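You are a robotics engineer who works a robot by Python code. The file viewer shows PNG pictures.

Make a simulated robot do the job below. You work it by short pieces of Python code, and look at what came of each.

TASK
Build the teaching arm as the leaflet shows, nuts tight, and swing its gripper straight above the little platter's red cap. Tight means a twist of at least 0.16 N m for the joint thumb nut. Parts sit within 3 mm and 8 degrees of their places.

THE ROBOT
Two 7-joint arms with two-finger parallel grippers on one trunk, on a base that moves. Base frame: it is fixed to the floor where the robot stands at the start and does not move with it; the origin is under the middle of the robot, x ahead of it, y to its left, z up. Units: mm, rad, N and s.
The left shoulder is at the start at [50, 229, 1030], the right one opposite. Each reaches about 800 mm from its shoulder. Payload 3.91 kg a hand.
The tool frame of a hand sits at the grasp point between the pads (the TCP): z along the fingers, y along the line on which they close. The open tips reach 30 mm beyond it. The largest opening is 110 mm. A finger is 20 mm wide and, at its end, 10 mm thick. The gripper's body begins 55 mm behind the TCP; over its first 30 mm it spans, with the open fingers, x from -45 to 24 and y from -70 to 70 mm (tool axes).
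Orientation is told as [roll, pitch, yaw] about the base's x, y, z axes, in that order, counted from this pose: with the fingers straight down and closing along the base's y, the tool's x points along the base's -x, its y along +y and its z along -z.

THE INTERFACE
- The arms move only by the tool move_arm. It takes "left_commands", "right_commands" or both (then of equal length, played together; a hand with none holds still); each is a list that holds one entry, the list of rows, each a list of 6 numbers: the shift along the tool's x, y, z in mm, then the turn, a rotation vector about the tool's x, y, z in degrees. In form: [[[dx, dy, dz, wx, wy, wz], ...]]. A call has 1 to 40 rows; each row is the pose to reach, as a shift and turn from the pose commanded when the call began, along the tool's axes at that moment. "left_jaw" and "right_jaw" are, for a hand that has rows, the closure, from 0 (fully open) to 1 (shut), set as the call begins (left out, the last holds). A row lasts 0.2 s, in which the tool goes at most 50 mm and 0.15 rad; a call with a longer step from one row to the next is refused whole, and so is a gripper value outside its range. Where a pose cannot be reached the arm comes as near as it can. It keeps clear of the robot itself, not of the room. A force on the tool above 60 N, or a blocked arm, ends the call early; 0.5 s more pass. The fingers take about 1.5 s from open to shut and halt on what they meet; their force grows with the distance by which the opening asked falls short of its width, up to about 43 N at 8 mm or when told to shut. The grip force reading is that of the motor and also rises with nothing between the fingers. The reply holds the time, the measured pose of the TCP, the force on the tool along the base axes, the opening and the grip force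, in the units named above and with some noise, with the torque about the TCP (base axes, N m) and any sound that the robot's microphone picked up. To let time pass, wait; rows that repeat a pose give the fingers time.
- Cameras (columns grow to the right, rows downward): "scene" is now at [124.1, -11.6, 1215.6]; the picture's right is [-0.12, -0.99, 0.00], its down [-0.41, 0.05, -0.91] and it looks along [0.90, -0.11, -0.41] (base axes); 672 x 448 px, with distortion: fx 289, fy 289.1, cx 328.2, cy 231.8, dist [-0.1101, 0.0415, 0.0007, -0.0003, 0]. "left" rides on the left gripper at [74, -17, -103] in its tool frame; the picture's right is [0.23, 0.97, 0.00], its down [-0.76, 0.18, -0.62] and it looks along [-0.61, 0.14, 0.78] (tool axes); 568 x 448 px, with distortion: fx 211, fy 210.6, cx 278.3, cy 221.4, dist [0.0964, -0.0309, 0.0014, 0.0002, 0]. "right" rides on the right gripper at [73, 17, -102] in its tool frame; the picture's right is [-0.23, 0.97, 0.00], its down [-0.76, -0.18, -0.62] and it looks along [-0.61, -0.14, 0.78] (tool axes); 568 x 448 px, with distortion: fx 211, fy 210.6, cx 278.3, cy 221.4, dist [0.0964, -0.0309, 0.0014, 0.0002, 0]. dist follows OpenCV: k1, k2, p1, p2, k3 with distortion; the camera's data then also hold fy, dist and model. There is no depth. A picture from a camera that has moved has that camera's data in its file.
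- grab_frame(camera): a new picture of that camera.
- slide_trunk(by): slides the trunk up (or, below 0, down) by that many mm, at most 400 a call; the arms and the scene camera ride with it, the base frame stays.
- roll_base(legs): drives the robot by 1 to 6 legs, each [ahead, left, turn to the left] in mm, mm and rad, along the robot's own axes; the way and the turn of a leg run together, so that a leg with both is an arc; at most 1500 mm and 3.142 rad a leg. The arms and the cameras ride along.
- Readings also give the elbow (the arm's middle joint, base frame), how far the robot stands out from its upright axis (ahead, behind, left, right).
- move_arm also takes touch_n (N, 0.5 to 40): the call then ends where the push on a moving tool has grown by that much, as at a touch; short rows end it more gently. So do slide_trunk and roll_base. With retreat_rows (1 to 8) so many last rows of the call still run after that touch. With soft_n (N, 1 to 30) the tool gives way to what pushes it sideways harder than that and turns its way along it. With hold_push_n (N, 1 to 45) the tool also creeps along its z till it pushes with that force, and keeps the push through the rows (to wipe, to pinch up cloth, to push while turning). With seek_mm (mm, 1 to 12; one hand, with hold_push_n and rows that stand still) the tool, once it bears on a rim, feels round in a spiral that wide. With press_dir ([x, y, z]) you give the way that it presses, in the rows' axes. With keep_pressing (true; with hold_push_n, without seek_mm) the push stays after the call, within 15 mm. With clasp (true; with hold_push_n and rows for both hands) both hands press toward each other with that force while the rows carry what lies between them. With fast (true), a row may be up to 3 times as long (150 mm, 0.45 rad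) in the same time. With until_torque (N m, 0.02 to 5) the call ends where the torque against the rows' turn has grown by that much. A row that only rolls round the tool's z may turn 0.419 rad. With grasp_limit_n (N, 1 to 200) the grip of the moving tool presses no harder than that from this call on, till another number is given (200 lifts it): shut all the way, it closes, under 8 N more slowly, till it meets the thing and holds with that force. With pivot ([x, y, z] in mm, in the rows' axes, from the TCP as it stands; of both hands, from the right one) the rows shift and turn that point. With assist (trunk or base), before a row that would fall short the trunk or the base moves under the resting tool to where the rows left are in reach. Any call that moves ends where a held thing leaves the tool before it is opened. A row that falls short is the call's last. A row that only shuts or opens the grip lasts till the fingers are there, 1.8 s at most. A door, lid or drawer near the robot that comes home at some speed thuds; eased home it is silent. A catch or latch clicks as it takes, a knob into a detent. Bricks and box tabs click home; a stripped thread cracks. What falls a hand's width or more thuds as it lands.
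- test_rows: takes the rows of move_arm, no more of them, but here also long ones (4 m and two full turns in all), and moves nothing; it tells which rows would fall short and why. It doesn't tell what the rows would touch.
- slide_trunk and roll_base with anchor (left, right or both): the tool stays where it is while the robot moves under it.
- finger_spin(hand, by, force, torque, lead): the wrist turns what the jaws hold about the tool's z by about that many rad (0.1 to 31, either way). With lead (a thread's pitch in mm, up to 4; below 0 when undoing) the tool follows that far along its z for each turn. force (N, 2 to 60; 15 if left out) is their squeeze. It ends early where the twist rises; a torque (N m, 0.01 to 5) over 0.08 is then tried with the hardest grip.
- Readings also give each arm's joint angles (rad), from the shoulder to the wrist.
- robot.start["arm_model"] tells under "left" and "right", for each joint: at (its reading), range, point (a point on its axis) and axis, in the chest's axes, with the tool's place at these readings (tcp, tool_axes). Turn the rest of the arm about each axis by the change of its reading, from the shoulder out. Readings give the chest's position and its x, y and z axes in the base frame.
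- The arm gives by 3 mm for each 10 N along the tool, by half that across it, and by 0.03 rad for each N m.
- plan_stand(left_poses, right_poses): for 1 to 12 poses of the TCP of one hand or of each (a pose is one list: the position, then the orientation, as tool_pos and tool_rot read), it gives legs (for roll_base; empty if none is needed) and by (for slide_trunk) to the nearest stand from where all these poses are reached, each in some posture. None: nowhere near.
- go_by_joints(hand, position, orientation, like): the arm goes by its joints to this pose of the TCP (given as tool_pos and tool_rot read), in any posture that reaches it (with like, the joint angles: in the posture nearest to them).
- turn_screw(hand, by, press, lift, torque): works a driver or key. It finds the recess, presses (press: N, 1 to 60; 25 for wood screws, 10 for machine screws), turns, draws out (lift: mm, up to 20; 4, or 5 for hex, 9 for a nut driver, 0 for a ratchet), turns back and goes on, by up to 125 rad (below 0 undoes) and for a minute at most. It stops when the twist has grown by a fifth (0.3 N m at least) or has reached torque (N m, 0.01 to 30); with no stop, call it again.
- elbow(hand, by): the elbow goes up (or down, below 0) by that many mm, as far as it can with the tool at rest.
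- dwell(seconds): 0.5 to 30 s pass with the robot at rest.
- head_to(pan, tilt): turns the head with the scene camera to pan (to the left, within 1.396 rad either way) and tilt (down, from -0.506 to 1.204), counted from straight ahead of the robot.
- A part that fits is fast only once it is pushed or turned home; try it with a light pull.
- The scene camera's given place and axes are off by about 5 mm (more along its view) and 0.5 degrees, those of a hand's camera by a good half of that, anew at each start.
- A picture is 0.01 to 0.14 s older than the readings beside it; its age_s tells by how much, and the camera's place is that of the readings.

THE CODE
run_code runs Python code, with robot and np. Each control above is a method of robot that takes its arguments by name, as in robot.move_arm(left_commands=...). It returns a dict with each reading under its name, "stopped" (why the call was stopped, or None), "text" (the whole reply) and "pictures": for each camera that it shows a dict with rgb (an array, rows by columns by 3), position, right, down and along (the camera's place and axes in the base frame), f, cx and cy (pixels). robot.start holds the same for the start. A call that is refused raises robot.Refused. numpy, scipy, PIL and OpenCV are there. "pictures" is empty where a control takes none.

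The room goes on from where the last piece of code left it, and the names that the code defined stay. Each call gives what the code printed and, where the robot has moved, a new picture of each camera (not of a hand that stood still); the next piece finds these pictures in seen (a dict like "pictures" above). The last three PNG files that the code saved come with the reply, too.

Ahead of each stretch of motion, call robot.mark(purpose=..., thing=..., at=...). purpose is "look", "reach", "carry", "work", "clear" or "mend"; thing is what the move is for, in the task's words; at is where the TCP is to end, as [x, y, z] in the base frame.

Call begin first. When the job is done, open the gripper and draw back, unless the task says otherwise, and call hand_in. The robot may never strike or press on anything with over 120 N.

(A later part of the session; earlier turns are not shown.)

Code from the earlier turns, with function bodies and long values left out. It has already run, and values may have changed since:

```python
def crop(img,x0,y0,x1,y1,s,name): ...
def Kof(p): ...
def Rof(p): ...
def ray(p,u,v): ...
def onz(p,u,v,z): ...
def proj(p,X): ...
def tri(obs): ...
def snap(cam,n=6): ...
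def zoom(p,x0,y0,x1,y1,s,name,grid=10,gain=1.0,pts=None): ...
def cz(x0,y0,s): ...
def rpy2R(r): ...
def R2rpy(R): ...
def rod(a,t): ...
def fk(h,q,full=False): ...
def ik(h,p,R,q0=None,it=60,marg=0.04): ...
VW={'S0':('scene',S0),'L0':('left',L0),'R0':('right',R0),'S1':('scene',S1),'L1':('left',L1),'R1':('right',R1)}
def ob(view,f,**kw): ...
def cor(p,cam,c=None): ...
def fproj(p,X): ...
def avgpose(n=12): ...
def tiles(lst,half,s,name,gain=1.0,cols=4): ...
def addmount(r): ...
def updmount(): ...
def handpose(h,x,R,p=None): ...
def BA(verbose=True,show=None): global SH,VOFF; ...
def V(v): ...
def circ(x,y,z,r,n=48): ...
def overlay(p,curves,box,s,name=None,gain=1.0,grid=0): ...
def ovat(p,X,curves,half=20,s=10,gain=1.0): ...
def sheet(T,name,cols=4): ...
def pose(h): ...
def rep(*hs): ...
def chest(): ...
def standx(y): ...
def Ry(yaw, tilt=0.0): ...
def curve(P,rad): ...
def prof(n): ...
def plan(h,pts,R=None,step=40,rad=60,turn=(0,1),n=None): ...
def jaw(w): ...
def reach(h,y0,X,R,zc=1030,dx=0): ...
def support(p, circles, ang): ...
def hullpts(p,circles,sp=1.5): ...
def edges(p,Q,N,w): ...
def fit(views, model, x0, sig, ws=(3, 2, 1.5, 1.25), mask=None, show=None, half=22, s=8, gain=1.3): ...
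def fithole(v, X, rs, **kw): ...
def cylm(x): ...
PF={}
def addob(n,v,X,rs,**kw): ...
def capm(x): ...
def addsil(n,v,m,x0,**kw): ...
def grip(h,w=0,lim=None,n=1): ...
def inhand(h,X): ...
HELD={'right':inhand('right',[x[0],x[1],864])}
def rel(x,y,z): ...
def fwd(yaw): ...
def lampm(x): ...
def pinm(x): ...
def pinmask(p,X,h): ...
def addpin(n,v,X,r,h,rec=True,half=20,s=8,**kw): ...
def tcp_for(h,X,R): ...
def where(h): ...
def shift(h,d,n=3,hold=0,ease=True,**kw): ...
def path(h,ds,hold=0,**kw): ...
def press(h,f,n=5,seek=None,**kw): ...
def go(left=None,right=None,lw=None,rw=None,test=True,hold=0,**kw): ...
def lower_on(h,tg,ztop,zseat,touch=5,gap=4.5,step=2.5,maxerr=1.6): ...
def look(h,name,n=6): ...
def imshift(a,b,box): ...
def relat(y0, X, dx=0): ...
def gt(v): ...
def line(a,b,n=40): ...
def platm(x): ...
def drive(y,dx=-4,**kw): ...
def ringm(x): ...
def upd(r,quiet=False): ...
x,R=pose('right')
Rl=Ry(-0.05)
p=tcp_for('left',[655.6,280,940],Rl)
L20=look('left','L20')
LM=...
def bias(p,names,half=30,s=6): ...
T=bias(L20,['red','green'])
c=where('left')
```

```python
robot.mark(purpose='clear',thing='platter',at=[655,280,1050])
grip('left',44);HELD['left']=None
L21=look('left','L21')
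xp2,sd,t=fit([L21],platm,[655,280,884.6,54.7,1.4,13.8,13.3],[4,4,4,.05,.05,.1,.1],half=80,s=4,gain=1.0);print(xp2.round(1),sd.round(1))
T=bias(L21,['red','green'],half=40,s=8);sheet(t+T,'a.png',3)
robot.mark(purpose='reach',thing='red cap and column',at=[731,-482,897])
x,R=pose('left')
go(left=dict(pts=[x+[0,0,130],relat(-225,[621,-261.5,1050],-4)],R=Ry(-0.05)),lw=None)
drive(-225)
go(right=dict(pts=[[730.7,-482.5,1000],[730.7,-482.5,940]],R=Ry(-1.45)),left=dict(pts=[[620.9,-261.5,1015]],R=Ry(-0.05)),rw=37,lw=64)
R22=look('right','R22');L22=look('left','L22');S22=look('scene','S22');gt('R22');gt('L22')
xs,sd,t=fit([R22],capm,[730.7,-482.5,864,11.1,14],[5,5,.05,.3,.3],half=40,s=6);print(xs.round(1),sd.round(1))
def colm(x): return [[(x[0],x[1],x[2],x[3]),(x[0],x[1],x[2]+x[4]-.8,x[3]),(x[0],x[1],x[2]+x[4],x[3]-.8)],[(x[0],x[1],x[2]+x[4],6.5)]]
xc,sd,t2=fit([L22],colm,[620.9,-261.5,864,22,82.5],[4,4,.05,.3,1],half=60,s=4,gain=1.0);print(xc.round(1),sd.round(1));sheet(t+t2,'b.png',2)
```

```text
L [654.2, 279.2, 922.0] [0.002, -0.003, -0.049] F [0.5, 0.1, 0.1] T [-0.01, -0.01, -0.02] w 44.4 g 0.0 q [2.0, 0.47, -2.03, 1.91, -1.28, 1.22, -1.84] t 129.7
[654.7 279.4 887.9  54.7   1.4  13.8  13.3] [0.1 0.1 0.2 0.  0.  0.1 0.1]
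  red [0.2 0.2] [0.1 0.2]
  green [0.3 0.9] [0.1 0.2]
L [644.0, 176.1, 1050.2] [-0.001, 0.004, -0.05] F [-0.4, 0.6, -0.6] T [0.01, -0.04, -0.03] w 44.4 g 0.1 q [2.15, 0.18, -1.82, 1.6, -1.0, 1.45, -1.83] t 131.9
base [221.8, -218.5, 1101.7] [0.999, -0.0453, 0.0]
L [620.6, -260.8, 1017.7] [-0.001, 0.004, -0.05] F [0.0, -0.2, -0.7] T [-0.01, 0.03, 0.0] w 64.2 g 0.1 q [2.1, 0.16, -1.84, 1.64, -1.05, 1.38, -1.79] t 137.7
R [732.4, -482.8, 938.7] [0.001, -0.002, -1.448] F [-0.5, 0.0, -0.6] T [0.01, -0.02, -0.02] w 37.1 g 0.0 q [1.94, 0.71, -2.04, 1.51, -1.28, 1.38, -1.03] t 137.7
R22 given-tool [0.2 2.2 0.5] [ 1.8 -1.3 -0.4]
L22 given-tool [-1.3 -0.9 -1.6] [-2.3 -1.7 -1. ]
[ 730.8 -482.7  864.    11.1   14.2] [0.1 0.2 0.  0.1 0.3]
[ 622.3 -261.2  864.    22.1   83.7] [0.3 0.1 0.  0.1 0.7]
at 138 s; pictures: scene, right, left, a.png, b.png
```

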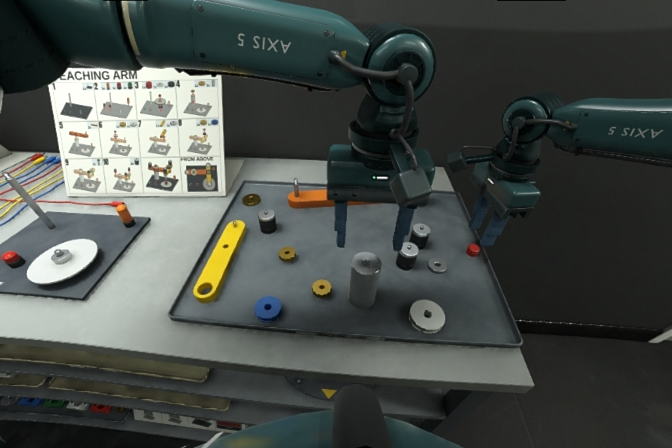

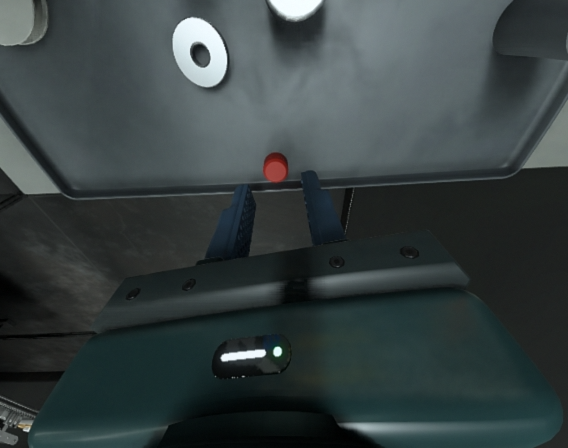

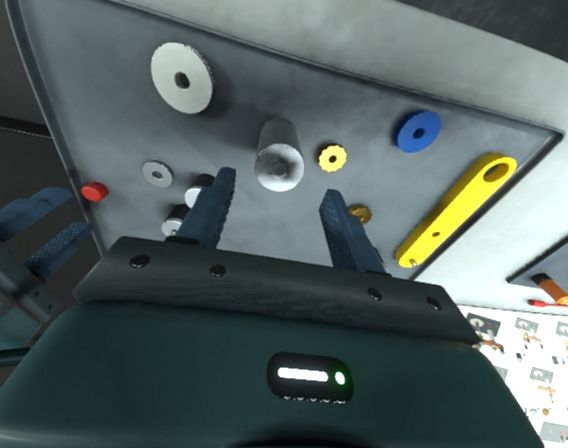

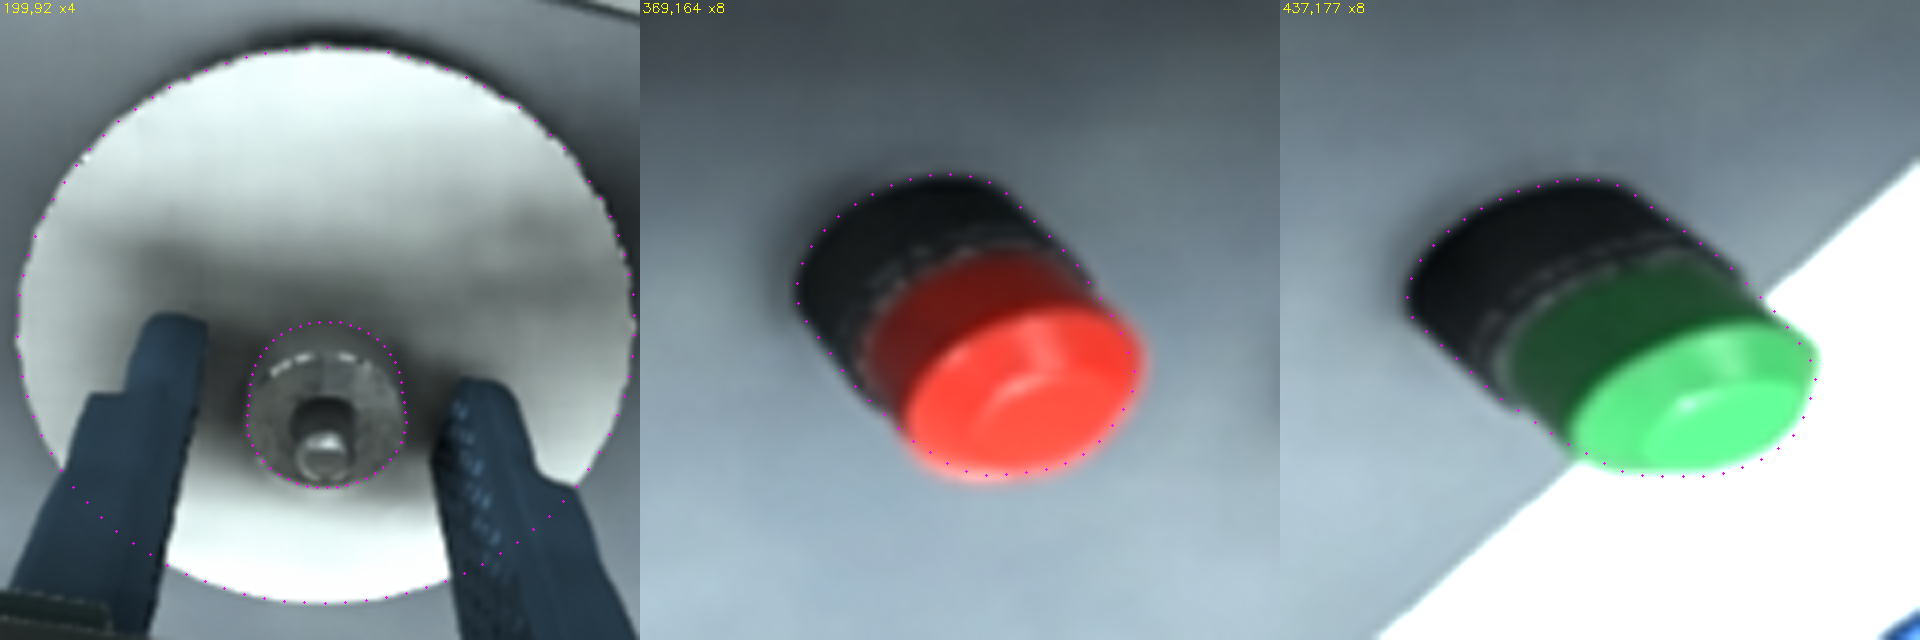

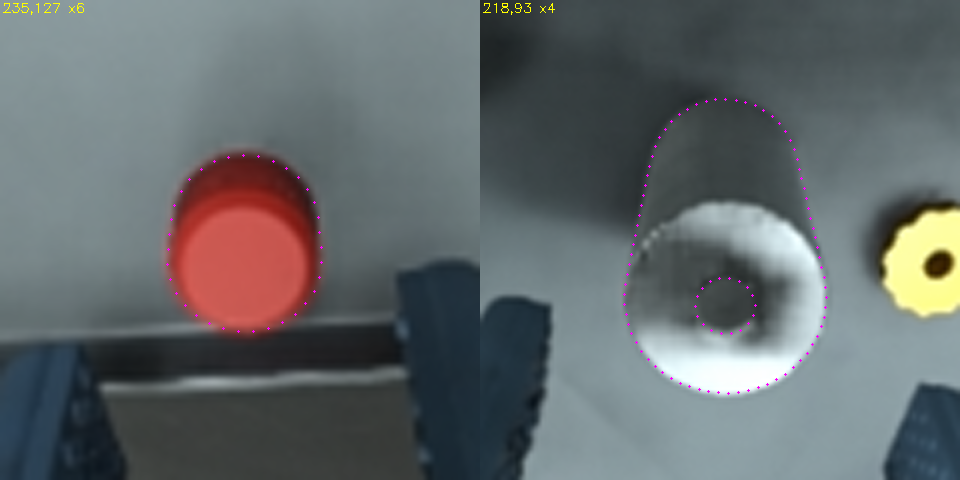

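```python
go(right=dict(pts=[[xs[0],xs[1]+1.5,896.8]],R=Ry(-1.57),step=18),left=dict(pts=[[xc[0],xc[1],954]],step=20))
upd(robot.move_arm(left_commands=[[[0]*6]],right_commands=[[[0]*6]],left_jaw=1.0,right_jaw=1.0,grasp_limit_n=40));rep()
R23=look('right','R23');L23=look('left','L23')
xs,sd,t=fit([R23],capm,xs,[5,5,.05,.2,.2],half=40,s=8,mask=lambda iv,gi,Q,N:np.abs(N[:,0])<0.8);print(xs.round(1),sd.round(1))
xc,sd,t2=fit([L23],colm,xc,[4,4,.05,.2,1],half=80,s=4,gain=1.0);print(xc.round(1),sd.round(1));sheet(t+t2,'a.png',2)
HELD['right']=inhand('right',[xs[0],xs[1],864]);HELD['left']=inhand('left',[xc[0],xc[1],864]);print(HELD)
x,sd,t=fit([V(v) for v in ('R17','L6','L7','R3','R4','S2')],ringm,[871.3,-477,864,20,15],[4,4,2,.5,3],half=45,s=5);print('spacer',x.round(1),sd.round(1));sheet(t,'b.png',3)
```

```text
L [623.4, -262.5, 952.5] [-0.001, 0.004, -0.048] F [0.3, 0.4, 0.0] T [0.01, -0.01, 0.02] w 64.2 g 0.0 q [2.02, 0.14, -1.94, 1.67, -1.13, 1.26, -1.76] t 139.4
R [730.0, -481.9, 896.9] [-0.005, 0.0, -1.569] F [0.0, 0.3, -0.2] T [-0.03, 0.05, -0.03] w 37.1 g 0.2 q [1.87, 0.71, -2.06, 1.52, -1.32, 1.3, -0.9] t 139.4
L [623.5, -262.5, 952.5] [-0.001, 0.004, -0.048] F [0.2, 0.2, 0.2] T [-0.02, 0.01, -0.01] w 43.3 g 42.7 q [2.02, 0.14, -1.94, 1.67, -1.13, 1.26, -1.76] t 140.5
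R [730.0, -481.9, 896.9] [-0.005, 0.0, -1.569] F [-0.1, -0.4, -0.6] T [0.01, 0.01, 0.0] w 20.7 g 42.9 q [1.87, 0.71, -2.06, 1.52, -1.32, 1.3, -0.9] t 140.5
[ 729.8 -482.2  864.    11.3   14.3] [0.2 0.1 0.  0.1 0.2]
[ 621.1 -262.4  864.    22.    83.9] [0.3 0.1 0.  0.1 0.5]
{'right': array([-0.31753972, -0.0343042 , 32.90058278]), 'left': array([2.07226759e+00, 3.02816813e-02, 8.85090111e+01])}
spacer [ 871.6 -477.1  862.8   19.8   15.4] [0.1 0.1 0.2 0.1 0.2]
at 141 s; pictures: scene, right, left, a.png, b.png
```

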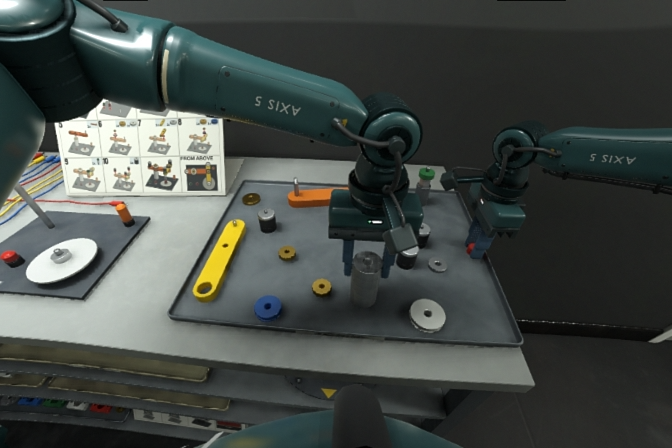

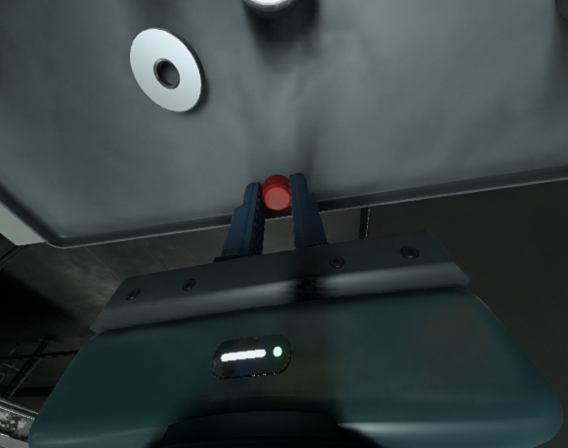

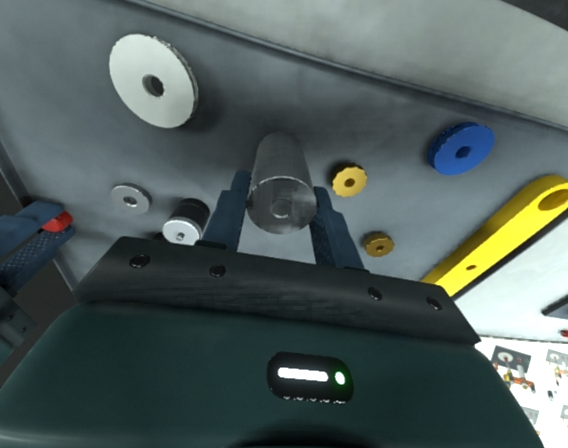

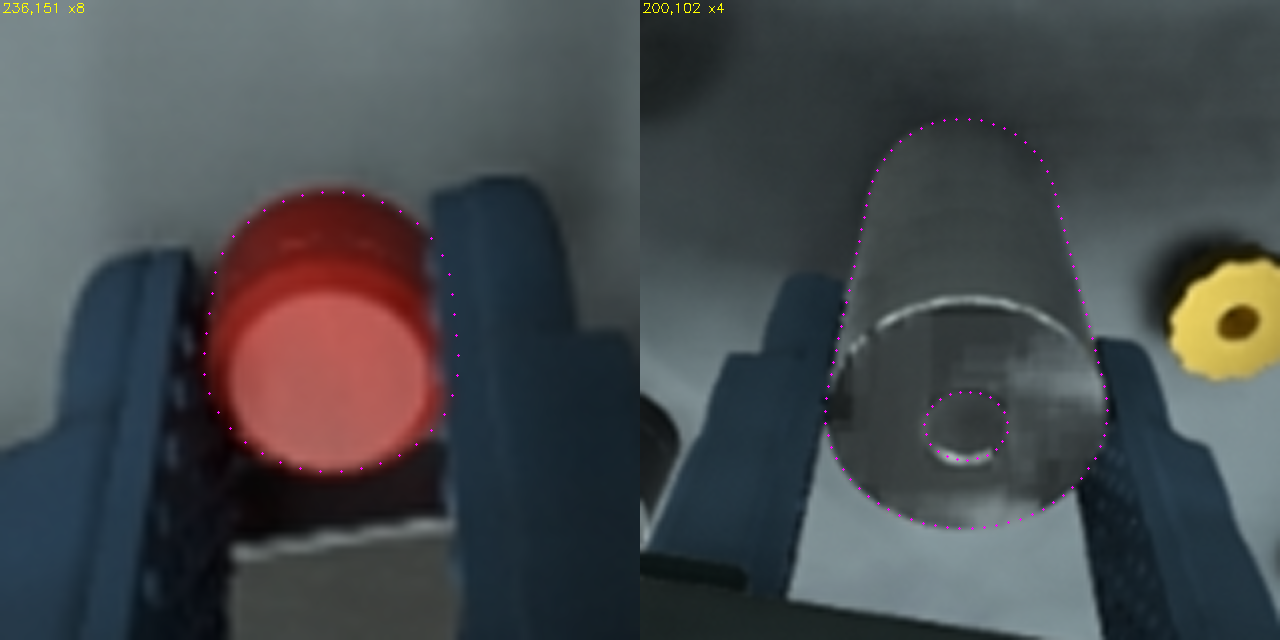

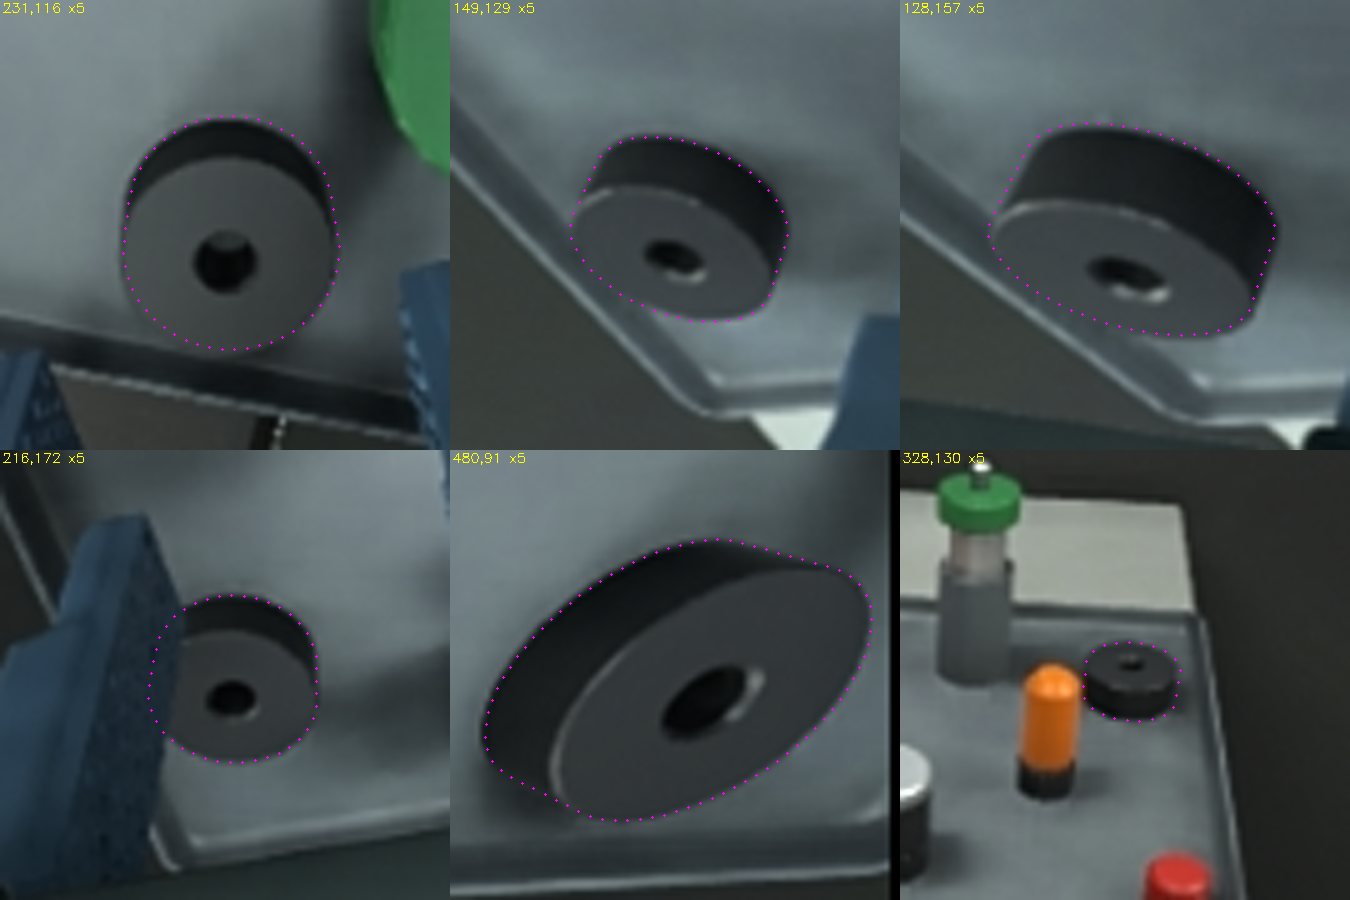

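```python
Rr=Ry(-0.2);p=tcp_for('right',[655.6,280,938],Rr)
robot.mark(purpose='carry',thing='red cap and column',at=(p-[0,0,38]).round().tolist())
xr,_=pose('right');xl,_=pose('left')
go(right=dict(pts=[xr+[0,0,135],relat(220,[p[0]-10,p[1],1040],-4)],R=Rr,turn=(0.25,1),delay=3),left=dict(pts=[xl+[0,0,150],rel(390,330,1130)],R=Ry(-0.05)))
drive(220)
go(right=dict(pts=[p],R=Rr))
R24=look('right','R24');S24=look('scene','S24');L24=look('left','L24');gt('R24')
def lampm(x):
    X,Y,z0,r,h=x
    return [[(X,Y,z0,r-.6),(X,Y,z0+.6,r),(X,Y,z0+12,r),(X,Y,z0+h-4,r-1),(X,Y,z0+h,r-5)]]
LM={'red':(lampm,[655.4,384.8,869,11,28]),'green':(lampm,[658.3,444.6,869,11,28]),'beacon':(lampm,[777.8,229.3,869,10.8,48])}
T=bias(R24,['red','green'],half=40,s=6)
xp2,sd,t=fit([R24],lambda x:platm(x)[:1],[655.6,280,886.5,54.7,1.4,13.8,13.3],[4,4,3,.05,.05,.1,.1],half=80,s=3,gain=1.0);print(xp2.round(1),sd.round(1))
c=where('right');T+=t+[ovat(R24,c-[0,0,10],[circ(*c,11),circ(655.6,280,909,4.9),circ(655.6,280,900,13.8)],half=30,s=8,gain=1.3)];sheet(T,'a.png',4)
```

```text
L [623.7, 97.6, 1127.6] [-0.001, -0.004, -0.049] F [-0.1, 0.2, -2.2] T [-0.04, 0.0, 0.04] w 43.3 g 42.5 q [2.37, 1.11, -1.85, 1.78, -1.13, 1.92, -2.45] t 144.8
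R [624.2, -156.5, 1039.7] [0.005, -0.005, -0.204] F [0.0, -0.1, -0.3] T [0.0, 0.0, 0.0] w 20.7 g 42.8 q [2.01, 0.01, -1.67, 1.45, -1.13, 1.54, -1.58] t 144.8
    left part at [ 622.    97.6 1039.1]
    right part at [ 624.7 -156.5 1006.8]
base [242.9, 222.0, 1098.9] [0.9988, -0.0484, -0.0003]
R [656.0, 281.1, 970.8] [0.002, -0.002, -0.201] F [-0.1, 0.2, 0.5] T [0.0, 0.0, 0.01] w 20.7 g 43.4 q [1.9, 0.01, -1.75, 1.48, -1.23, 1.43, -1.58] t 150.2
    right part at [656.4 281.1 937.9]
R24 given-tool [-1.7  0.1  0.8] [0.7 0.9 0.1]
  red [-0.6 -0.6] [0.1 0.1]
  green [-0.6 -0.5] [0.1 0.1]
[654.6 279.4 887.1  54.7   1.4  13.8  13.3] [0.1 0.1 0.4 0.  0.  0.1 0.1]
at 150 s; pictures: scene, right, left, a.png
```

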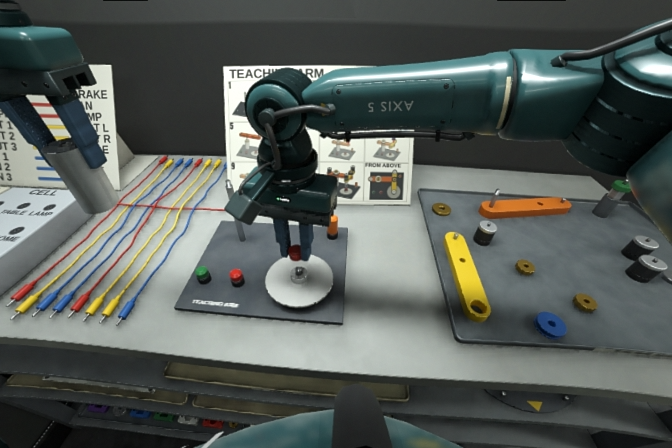

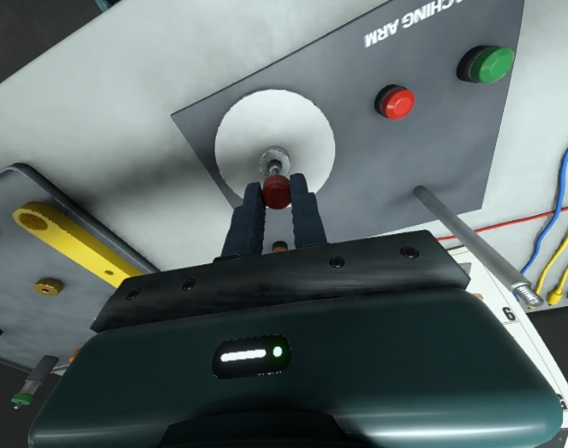

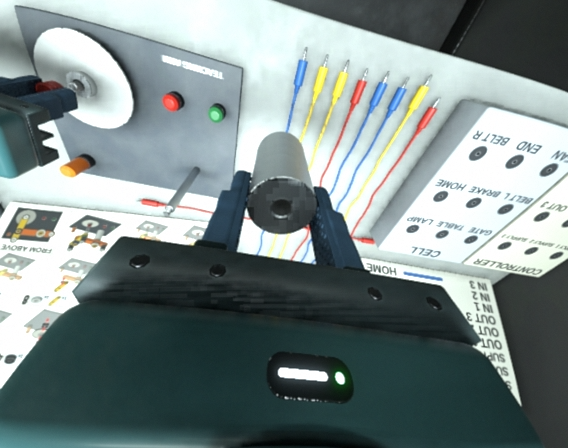

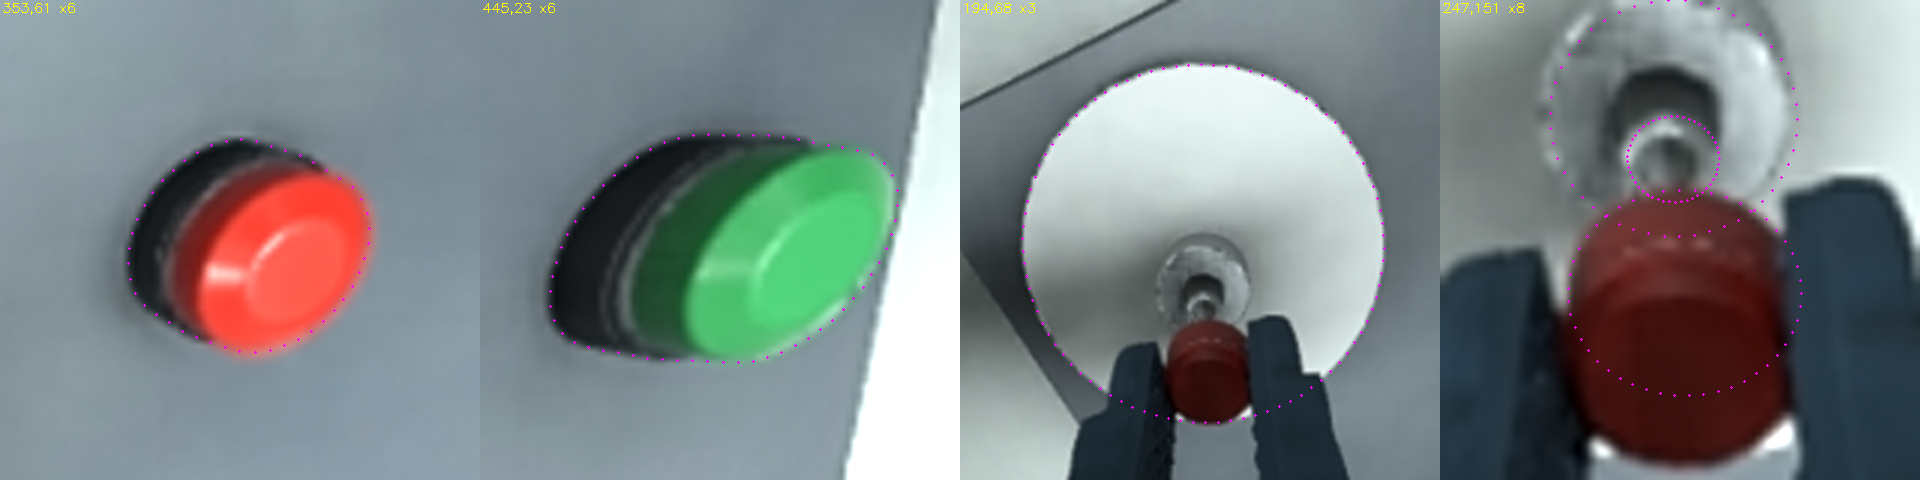

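```python
robot.mark(purpose='work',thing='red cap',at=[655,279,933])
r=lower_on('right',[654.9,279.4],909.5,900)
sn='snap' in r['text']
r=press('right',12,seek=3)
sn|='snap' in r['text']
if sn and where('right')[2]<903: shift('right',[0,0,1.8],n=2,hold=2)
```

```text
R [654.0, 277.7, 946.0] [0.002, -0.002, -0.201] F [-0.8, -0.2, 0.1] T [0.02, 0.03, -0.02] w 20.7 g 43.1 q [1.86, 0.02, -1.78, 1.51, -1.27, 1.39, -1.56] t 151.2
   part at [654.4 277.7 913.1]
err [0.5 1.7 0. ]
!! stopped in row 6 (right hand): the force on the tool changed by as much as was asked; the commanded pose now lies on the row's line, as far along as the tool got []
R [654.6, 278.9, 942.7] [0.003, -0.004, -0.201] F [1.6, 0.7, 1.6] T [-0.03, -0.05, -0.01] w 20.7 g 43.1 q [1.85, 0.01, -1.78, 1.51, -1.27, 1.38, -1.55] t 152.8
   part at [655.1 278.9 909.8]
!! stopped in row 5 (right hand): it sank and bears again, or is held from two sides; the commanded pose is now the measured one ['the right tool went since the first touch: [0.7, 0.5, -1.0]', 'heard: snap']
R [654.9, 279.2, 935.0] [-0.005, 0.001, -0.198] F [1.0, -0.7, -0.2] T [-0.13, 0.05, 0.0] w 20.7 g 42.7 q [1.84, 0.01, -1.79, 1.5, -1.28, 1.39, -1.56] t 159.2
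   part at [655.1 278.9 902.1]
R [654.9, 279.1, 935.0] [-0.005, 0.001, -0.198] F [0.3, 0.6, -4.0] T [-0.1, 0.03, 0.03] w 20.7 g 42.9 q [1.84, 0.01, -1.79, 1.5, -1.28, 1.39, -1.56] t 160.1
   part at [655.1 278.8 902.1]
at 160 s; pictures: scene, right
```

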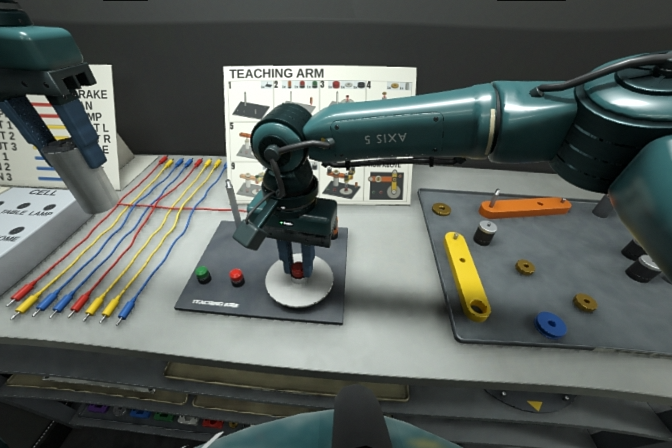

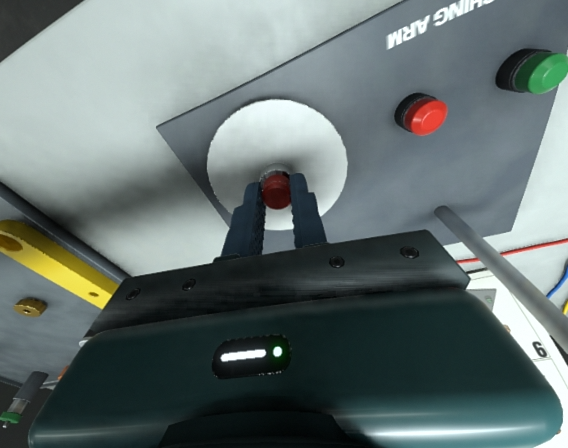

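```python
def postm(x):
    X,Y,z0,r,z1,r2,z2=x;return [[(X,Y,z0,r),(X,Y,z1-1,r),(X,Y,z1,r-1)],[(X,Y,z1,r2),(X,Y,z2-1,r2),(X,Y,z2,r2-1)]]
vs=['R19','R24','L24','S7','S24','S14']
ps=[V(v) for v in vs]
def pmask(iv,gi,Q,N):
    p=ps[iv];a=fproj(p,[763,406,870])[0];b=fproj(p,[763,406,1000])[0];d=(b-a)/np.linalg.norm(b-a)
    return (N@d<0.5) if gi==0 else (N@d>-0.5)
x,sd,t=fit(ps,postm,[763,406,869,5.8,990,4,1003],[3,3,1,1,6,1,5],ws=(4,3,2,1.5,1.25),mask=pmask,half=85,s=3);print(x.round(1),sd.round(1));sheet(t,'a.png',3);PF['post']=x
T=[]
for p in ps[:4]: T.append(ovat(p,[x[0],x[1],995],[circ(x[0],x[1],x[4],x[3]),circ(x[0],x[1],x[6],x[5]-1)],half=30,s=7))
sheet(T,'b.png',4)
```

```text
[ 762.2  405.2  868.6    5.9  991.6    3.8 1003.3] [0.1 0.1 0.4 0.  0.7 0.1 0.1]
at 160 s; pictures: a.png, b.png
```

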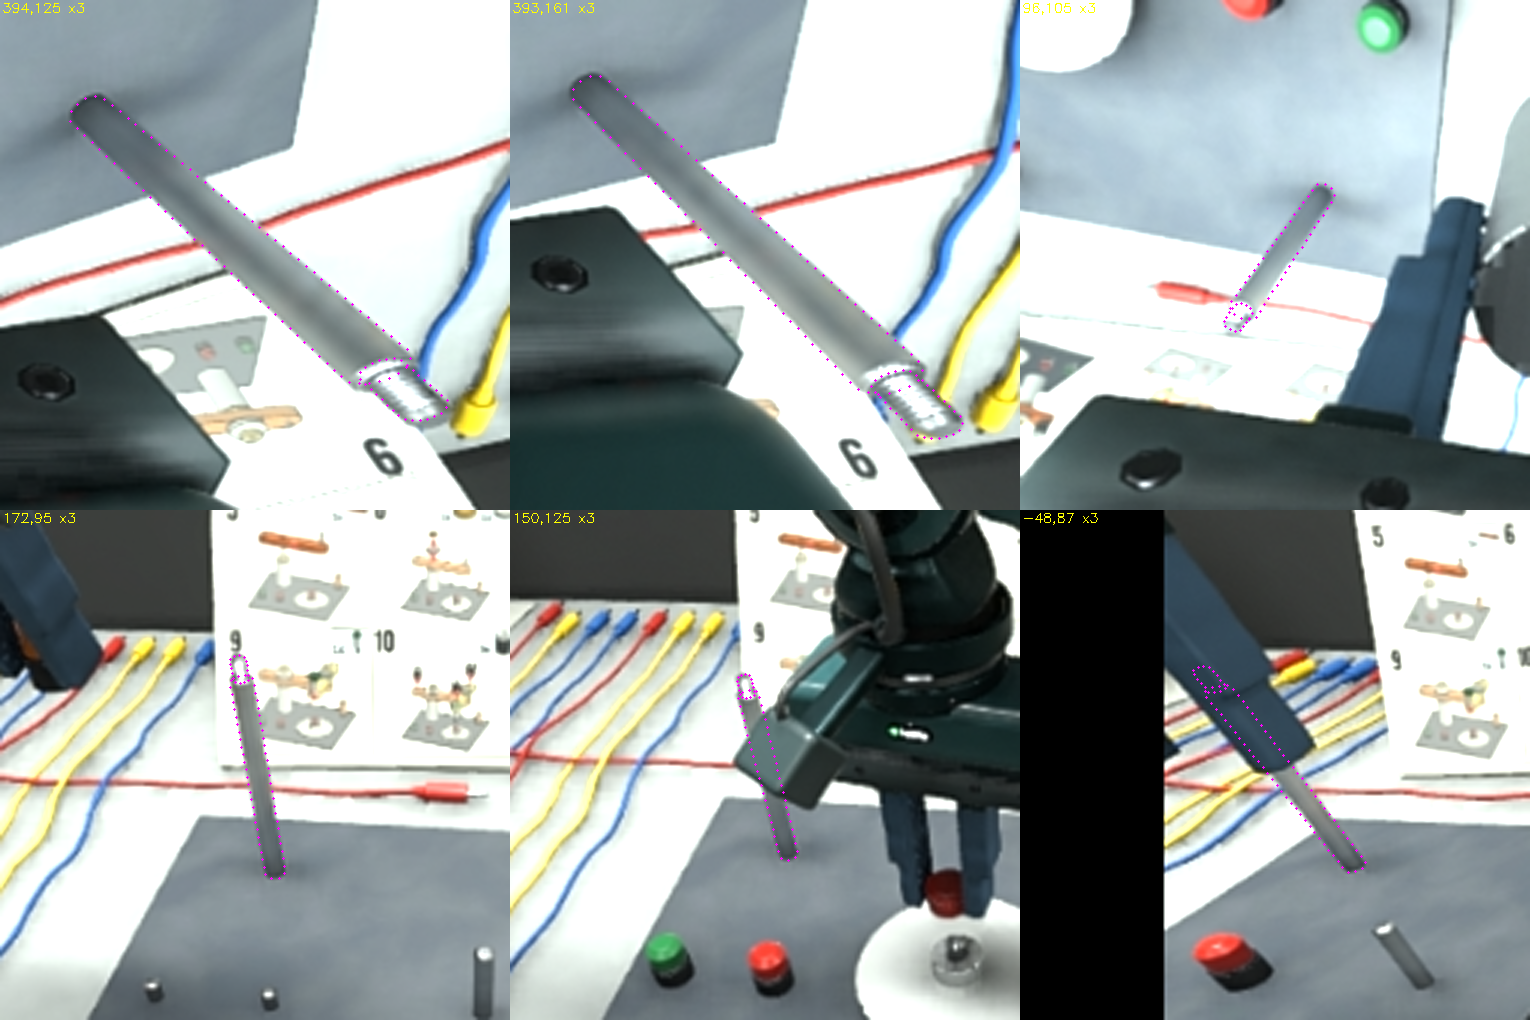

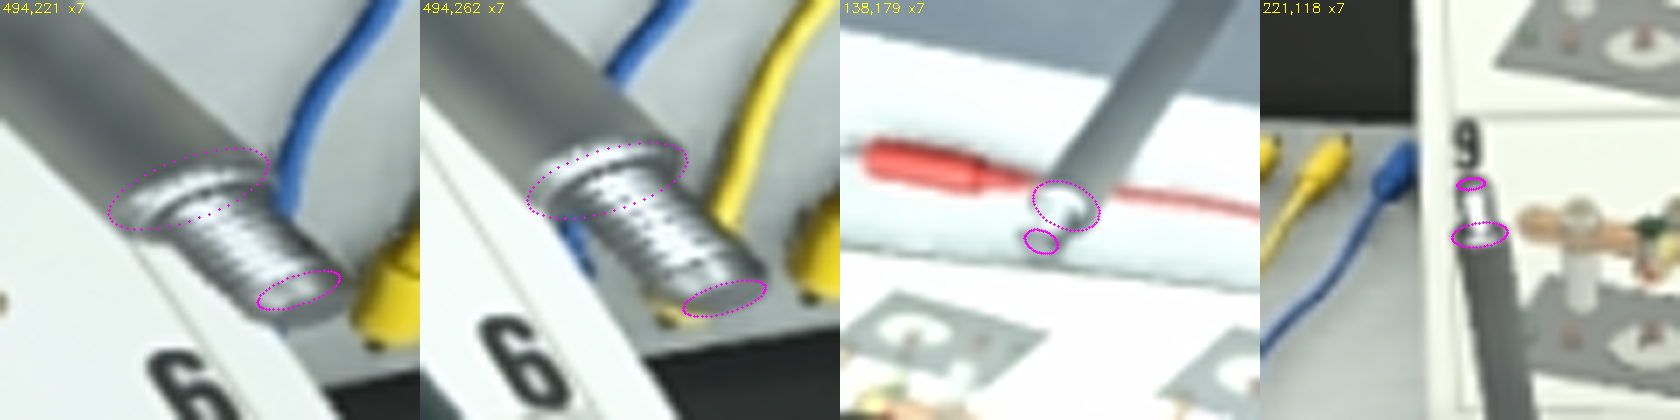

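```python
R20=V('R20')
def washm(x): return [[(x[0],x[1],x[2],x[3]-.4),(x[0],x[1],x[2]+.4,x[3]),(x[0],x[1],x[2]+x[4]-.6,x[3]),(x[0],x[1],x[2]+x[4],x[3]-.6)]]
x,sd,t=fit([V(v) for v in ('R20','L10','L11','L20','S1','R1')],washm,[881,-16,864,21,6],[4,4,1,1,2],half=36,s=6);print('bwash',x.round(1),sd.round(1));sheet(t,'a.png',3);PF['bwash']=x
zoom(R20,400,10,568,140,8,'b.png',10)
for y0 in (222,):
  for yaw,tl in ((-1.15,0),(-1.15,0.05)):
    R=Ry(yaw,tl);G=np.array([x[0],x[1],865])-30*R[:,2];print(reach('right',y0,G,R,1100,-4),reach('right',y0,G+[0,0,50],R,1100,-4))
for y0 in (300,330,350): print(y0,reach('right',y0,[762,405,1070],Ry(-0.2),1100,-4),reach('right',y0,[762,405,985],Ry(-0.2),1100,-4))
```

```text
bwash [881.9 -16.5 861.2  21.    7.1] [0.2 0.1 0.2 0.1 0.2]
(np.float64(0.0), [1.61, 0.22, -1.82, 0.52, -1.34, 1.48, -1.75]) (np.float64(0.0), [1.69, 0.21, -1.82, 0.51, -1.32, 1.57, -1.75])
(np.float64(0.0), [1.62, 0.23, -1.84, 0.59, -1.38, 1.46, -1.69]) (np.float64(0.2), [1.7, 0.23, -1.83, 0.58, -1.36, 1.55, -1.7])
300 (np.float64(5.3), [1.91, -0.36, -1.57, 0.55, -1.3, 1.77, -2.05]) (np.float64(0.0), [1.81, -0.32, -1.76, 0.69, -1.23, 1.58, -1.99])
330 (np.float64(0.1), [1.95, -0.25, -1.69, 0.7, -1.17, 1.72, -2.03]) (np.float64(0.0), [1.82, -0.19, -1.75, 0.87, -1.24, 1.56, -1.95])
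350 (np.float64(0.0), [1.96, -0.17, -1.68, 0.81, -1.18, 1.71, -2.0]) (np.float64(0.0), [1.83, -0.11, -1.75, 0.97, -1.25, 1.55, -1.93])
at 160 s; pictures: a.png, b.png
```

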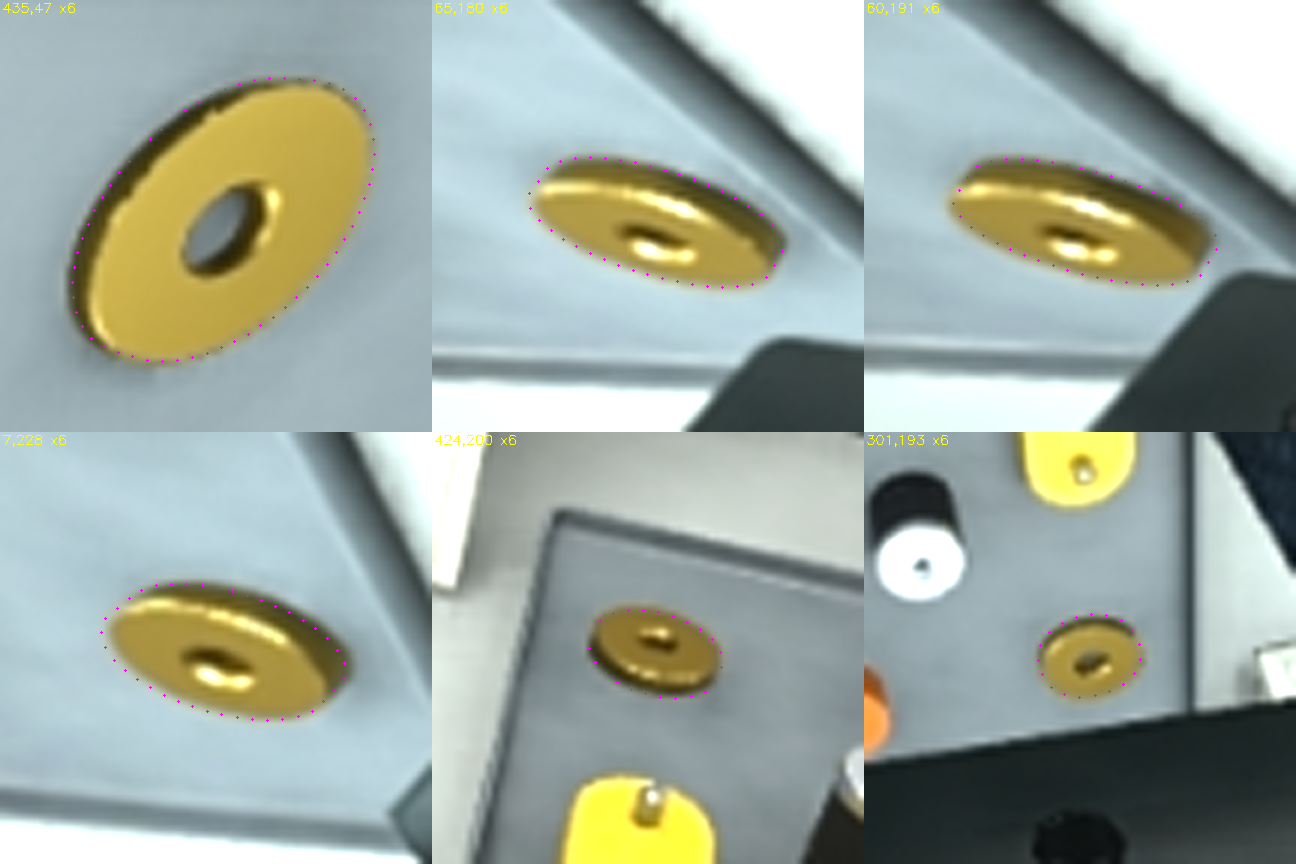

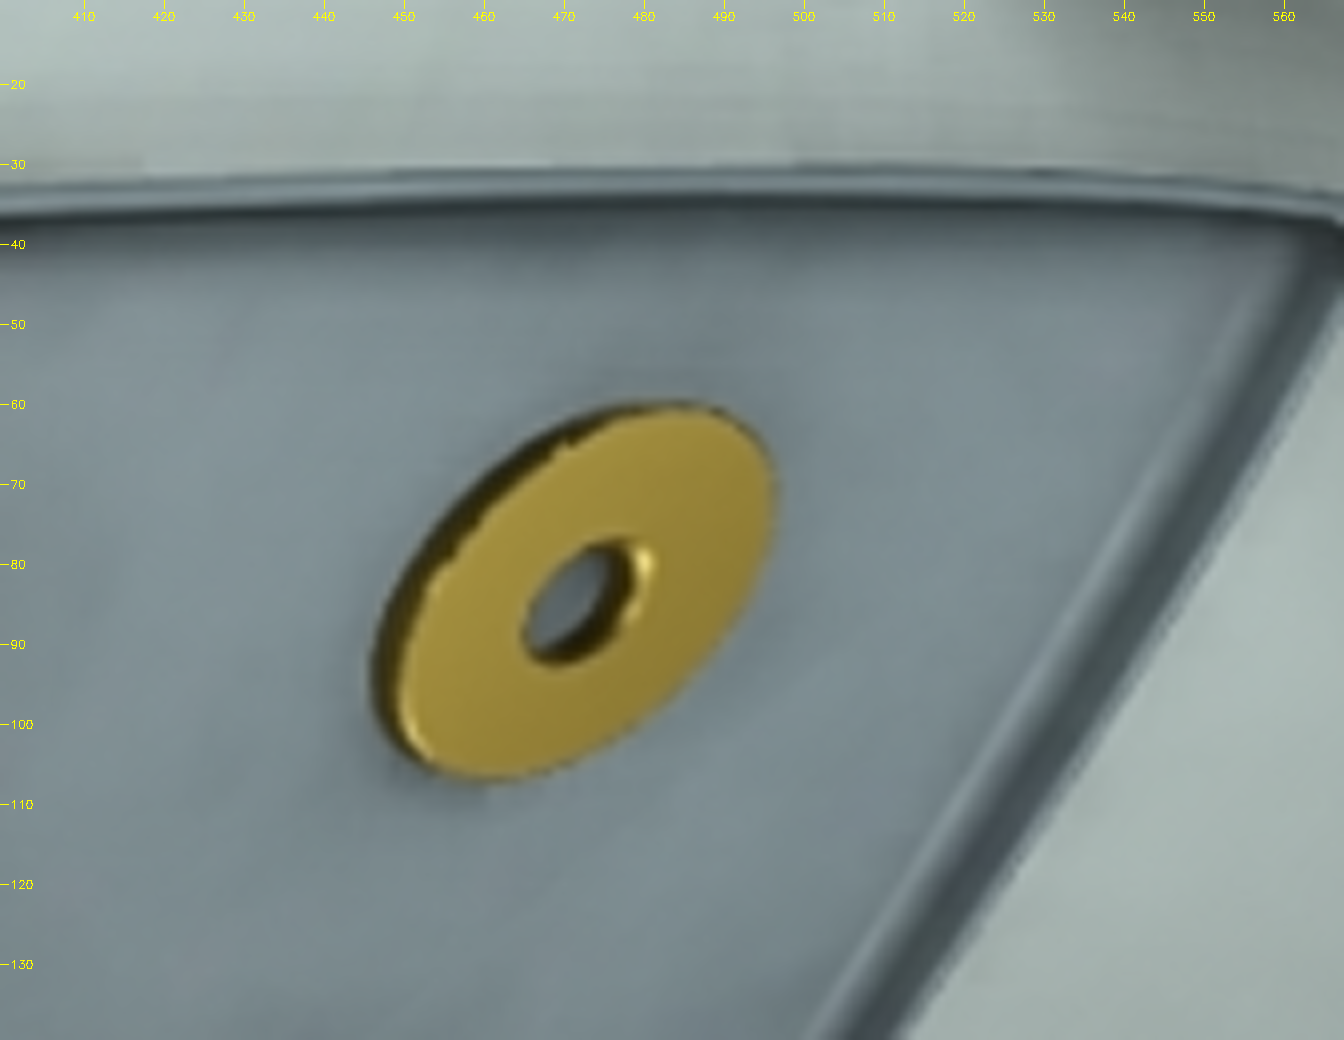

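```python
print('BR',tri([(V('S7'),443,183),(V('S14'),253,176),(V('S19'),409,206),(V('S0'),273.7,232)]))
print('TR',tri([(V('S7'),450,32),(V('S14'),251,29),(V('S19'),413,68),(V('S0'),269.6,133.6)]))
print('BL',tri([(V('S7'),245,180.5),(V('S14'),77,175),(V('S0'),126,241)]))
print('TL',tri([(V('S7'),241,30),(V('S14'),53,30),(V('S19'),220.5,67),(V('S0'),126.6,138.6)]))
print('rim',[onz(R20,*uv,872).round(1) for uv in [(420,37),(475,35.5),(540,36.5)]],onz(R20,540,80,864).round(1),onz(R20,473,84,869).round(1))
# size of the hand, seen from the scene camera
p=V('S12');x,R=VW['R12'][1]['tool']
def box(x,R,lo,hi):
    E=[];c=[[a,b,d] for a in(lo[0],hi[0]) for b in (lo[1],hi[1]) for d in (lo[2],hi[2])]
    for i in range(8):
        for j in range(i):
            if sum(np.array(c[i])!=np.array(c[j]))==1:E.append(np.linspace(c[i],c[j],25)@R.T+x)
    return E
a=overlay(p,box(x,R,[-30,-56,-120],[30,56,-55])+box(x,R,[60,-5,-135],[105,40,-90]),(140,30,340,270),4,gain=1.6)
p=V('S4');x,R=VW['R4'][1]['tool']
b=overlay(p,box(x,R,[-30,-56,-120],[30,56,-55])+box(x,R,[60,-5,-135],[105,40,-90]),(290,10,490,250),4,gain=1.6)
sheet([a,b],'a.png',2)
```

```text
BR (array([890.6336783 ,  50.56829807, 864.08482915]), [2.1, 4.5, 2.0, 2.0])
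TR (array([1055.87497529,   54.90881462, 1121.66390087]), [1.2, 0.9, 1.7, 1.3])
BL (array([886.9746631 , 471.54241749, 862.0656772 ]), [0.1, 1.1, 1.1])
TL (array([1039.4527276 ,  476.25703403, 1122.84801685]), [0.6, 1.4, 1.6, 1.4])
rim [array([810.7,  26.9, 872. ]), array([861.2,  24.4, 872. ]), array([923.4,  21.1, 872. ])] [953.3 -17.3 864. ] [880.9 -15.9 869. ]
at 160 s; pictures: a.png
```

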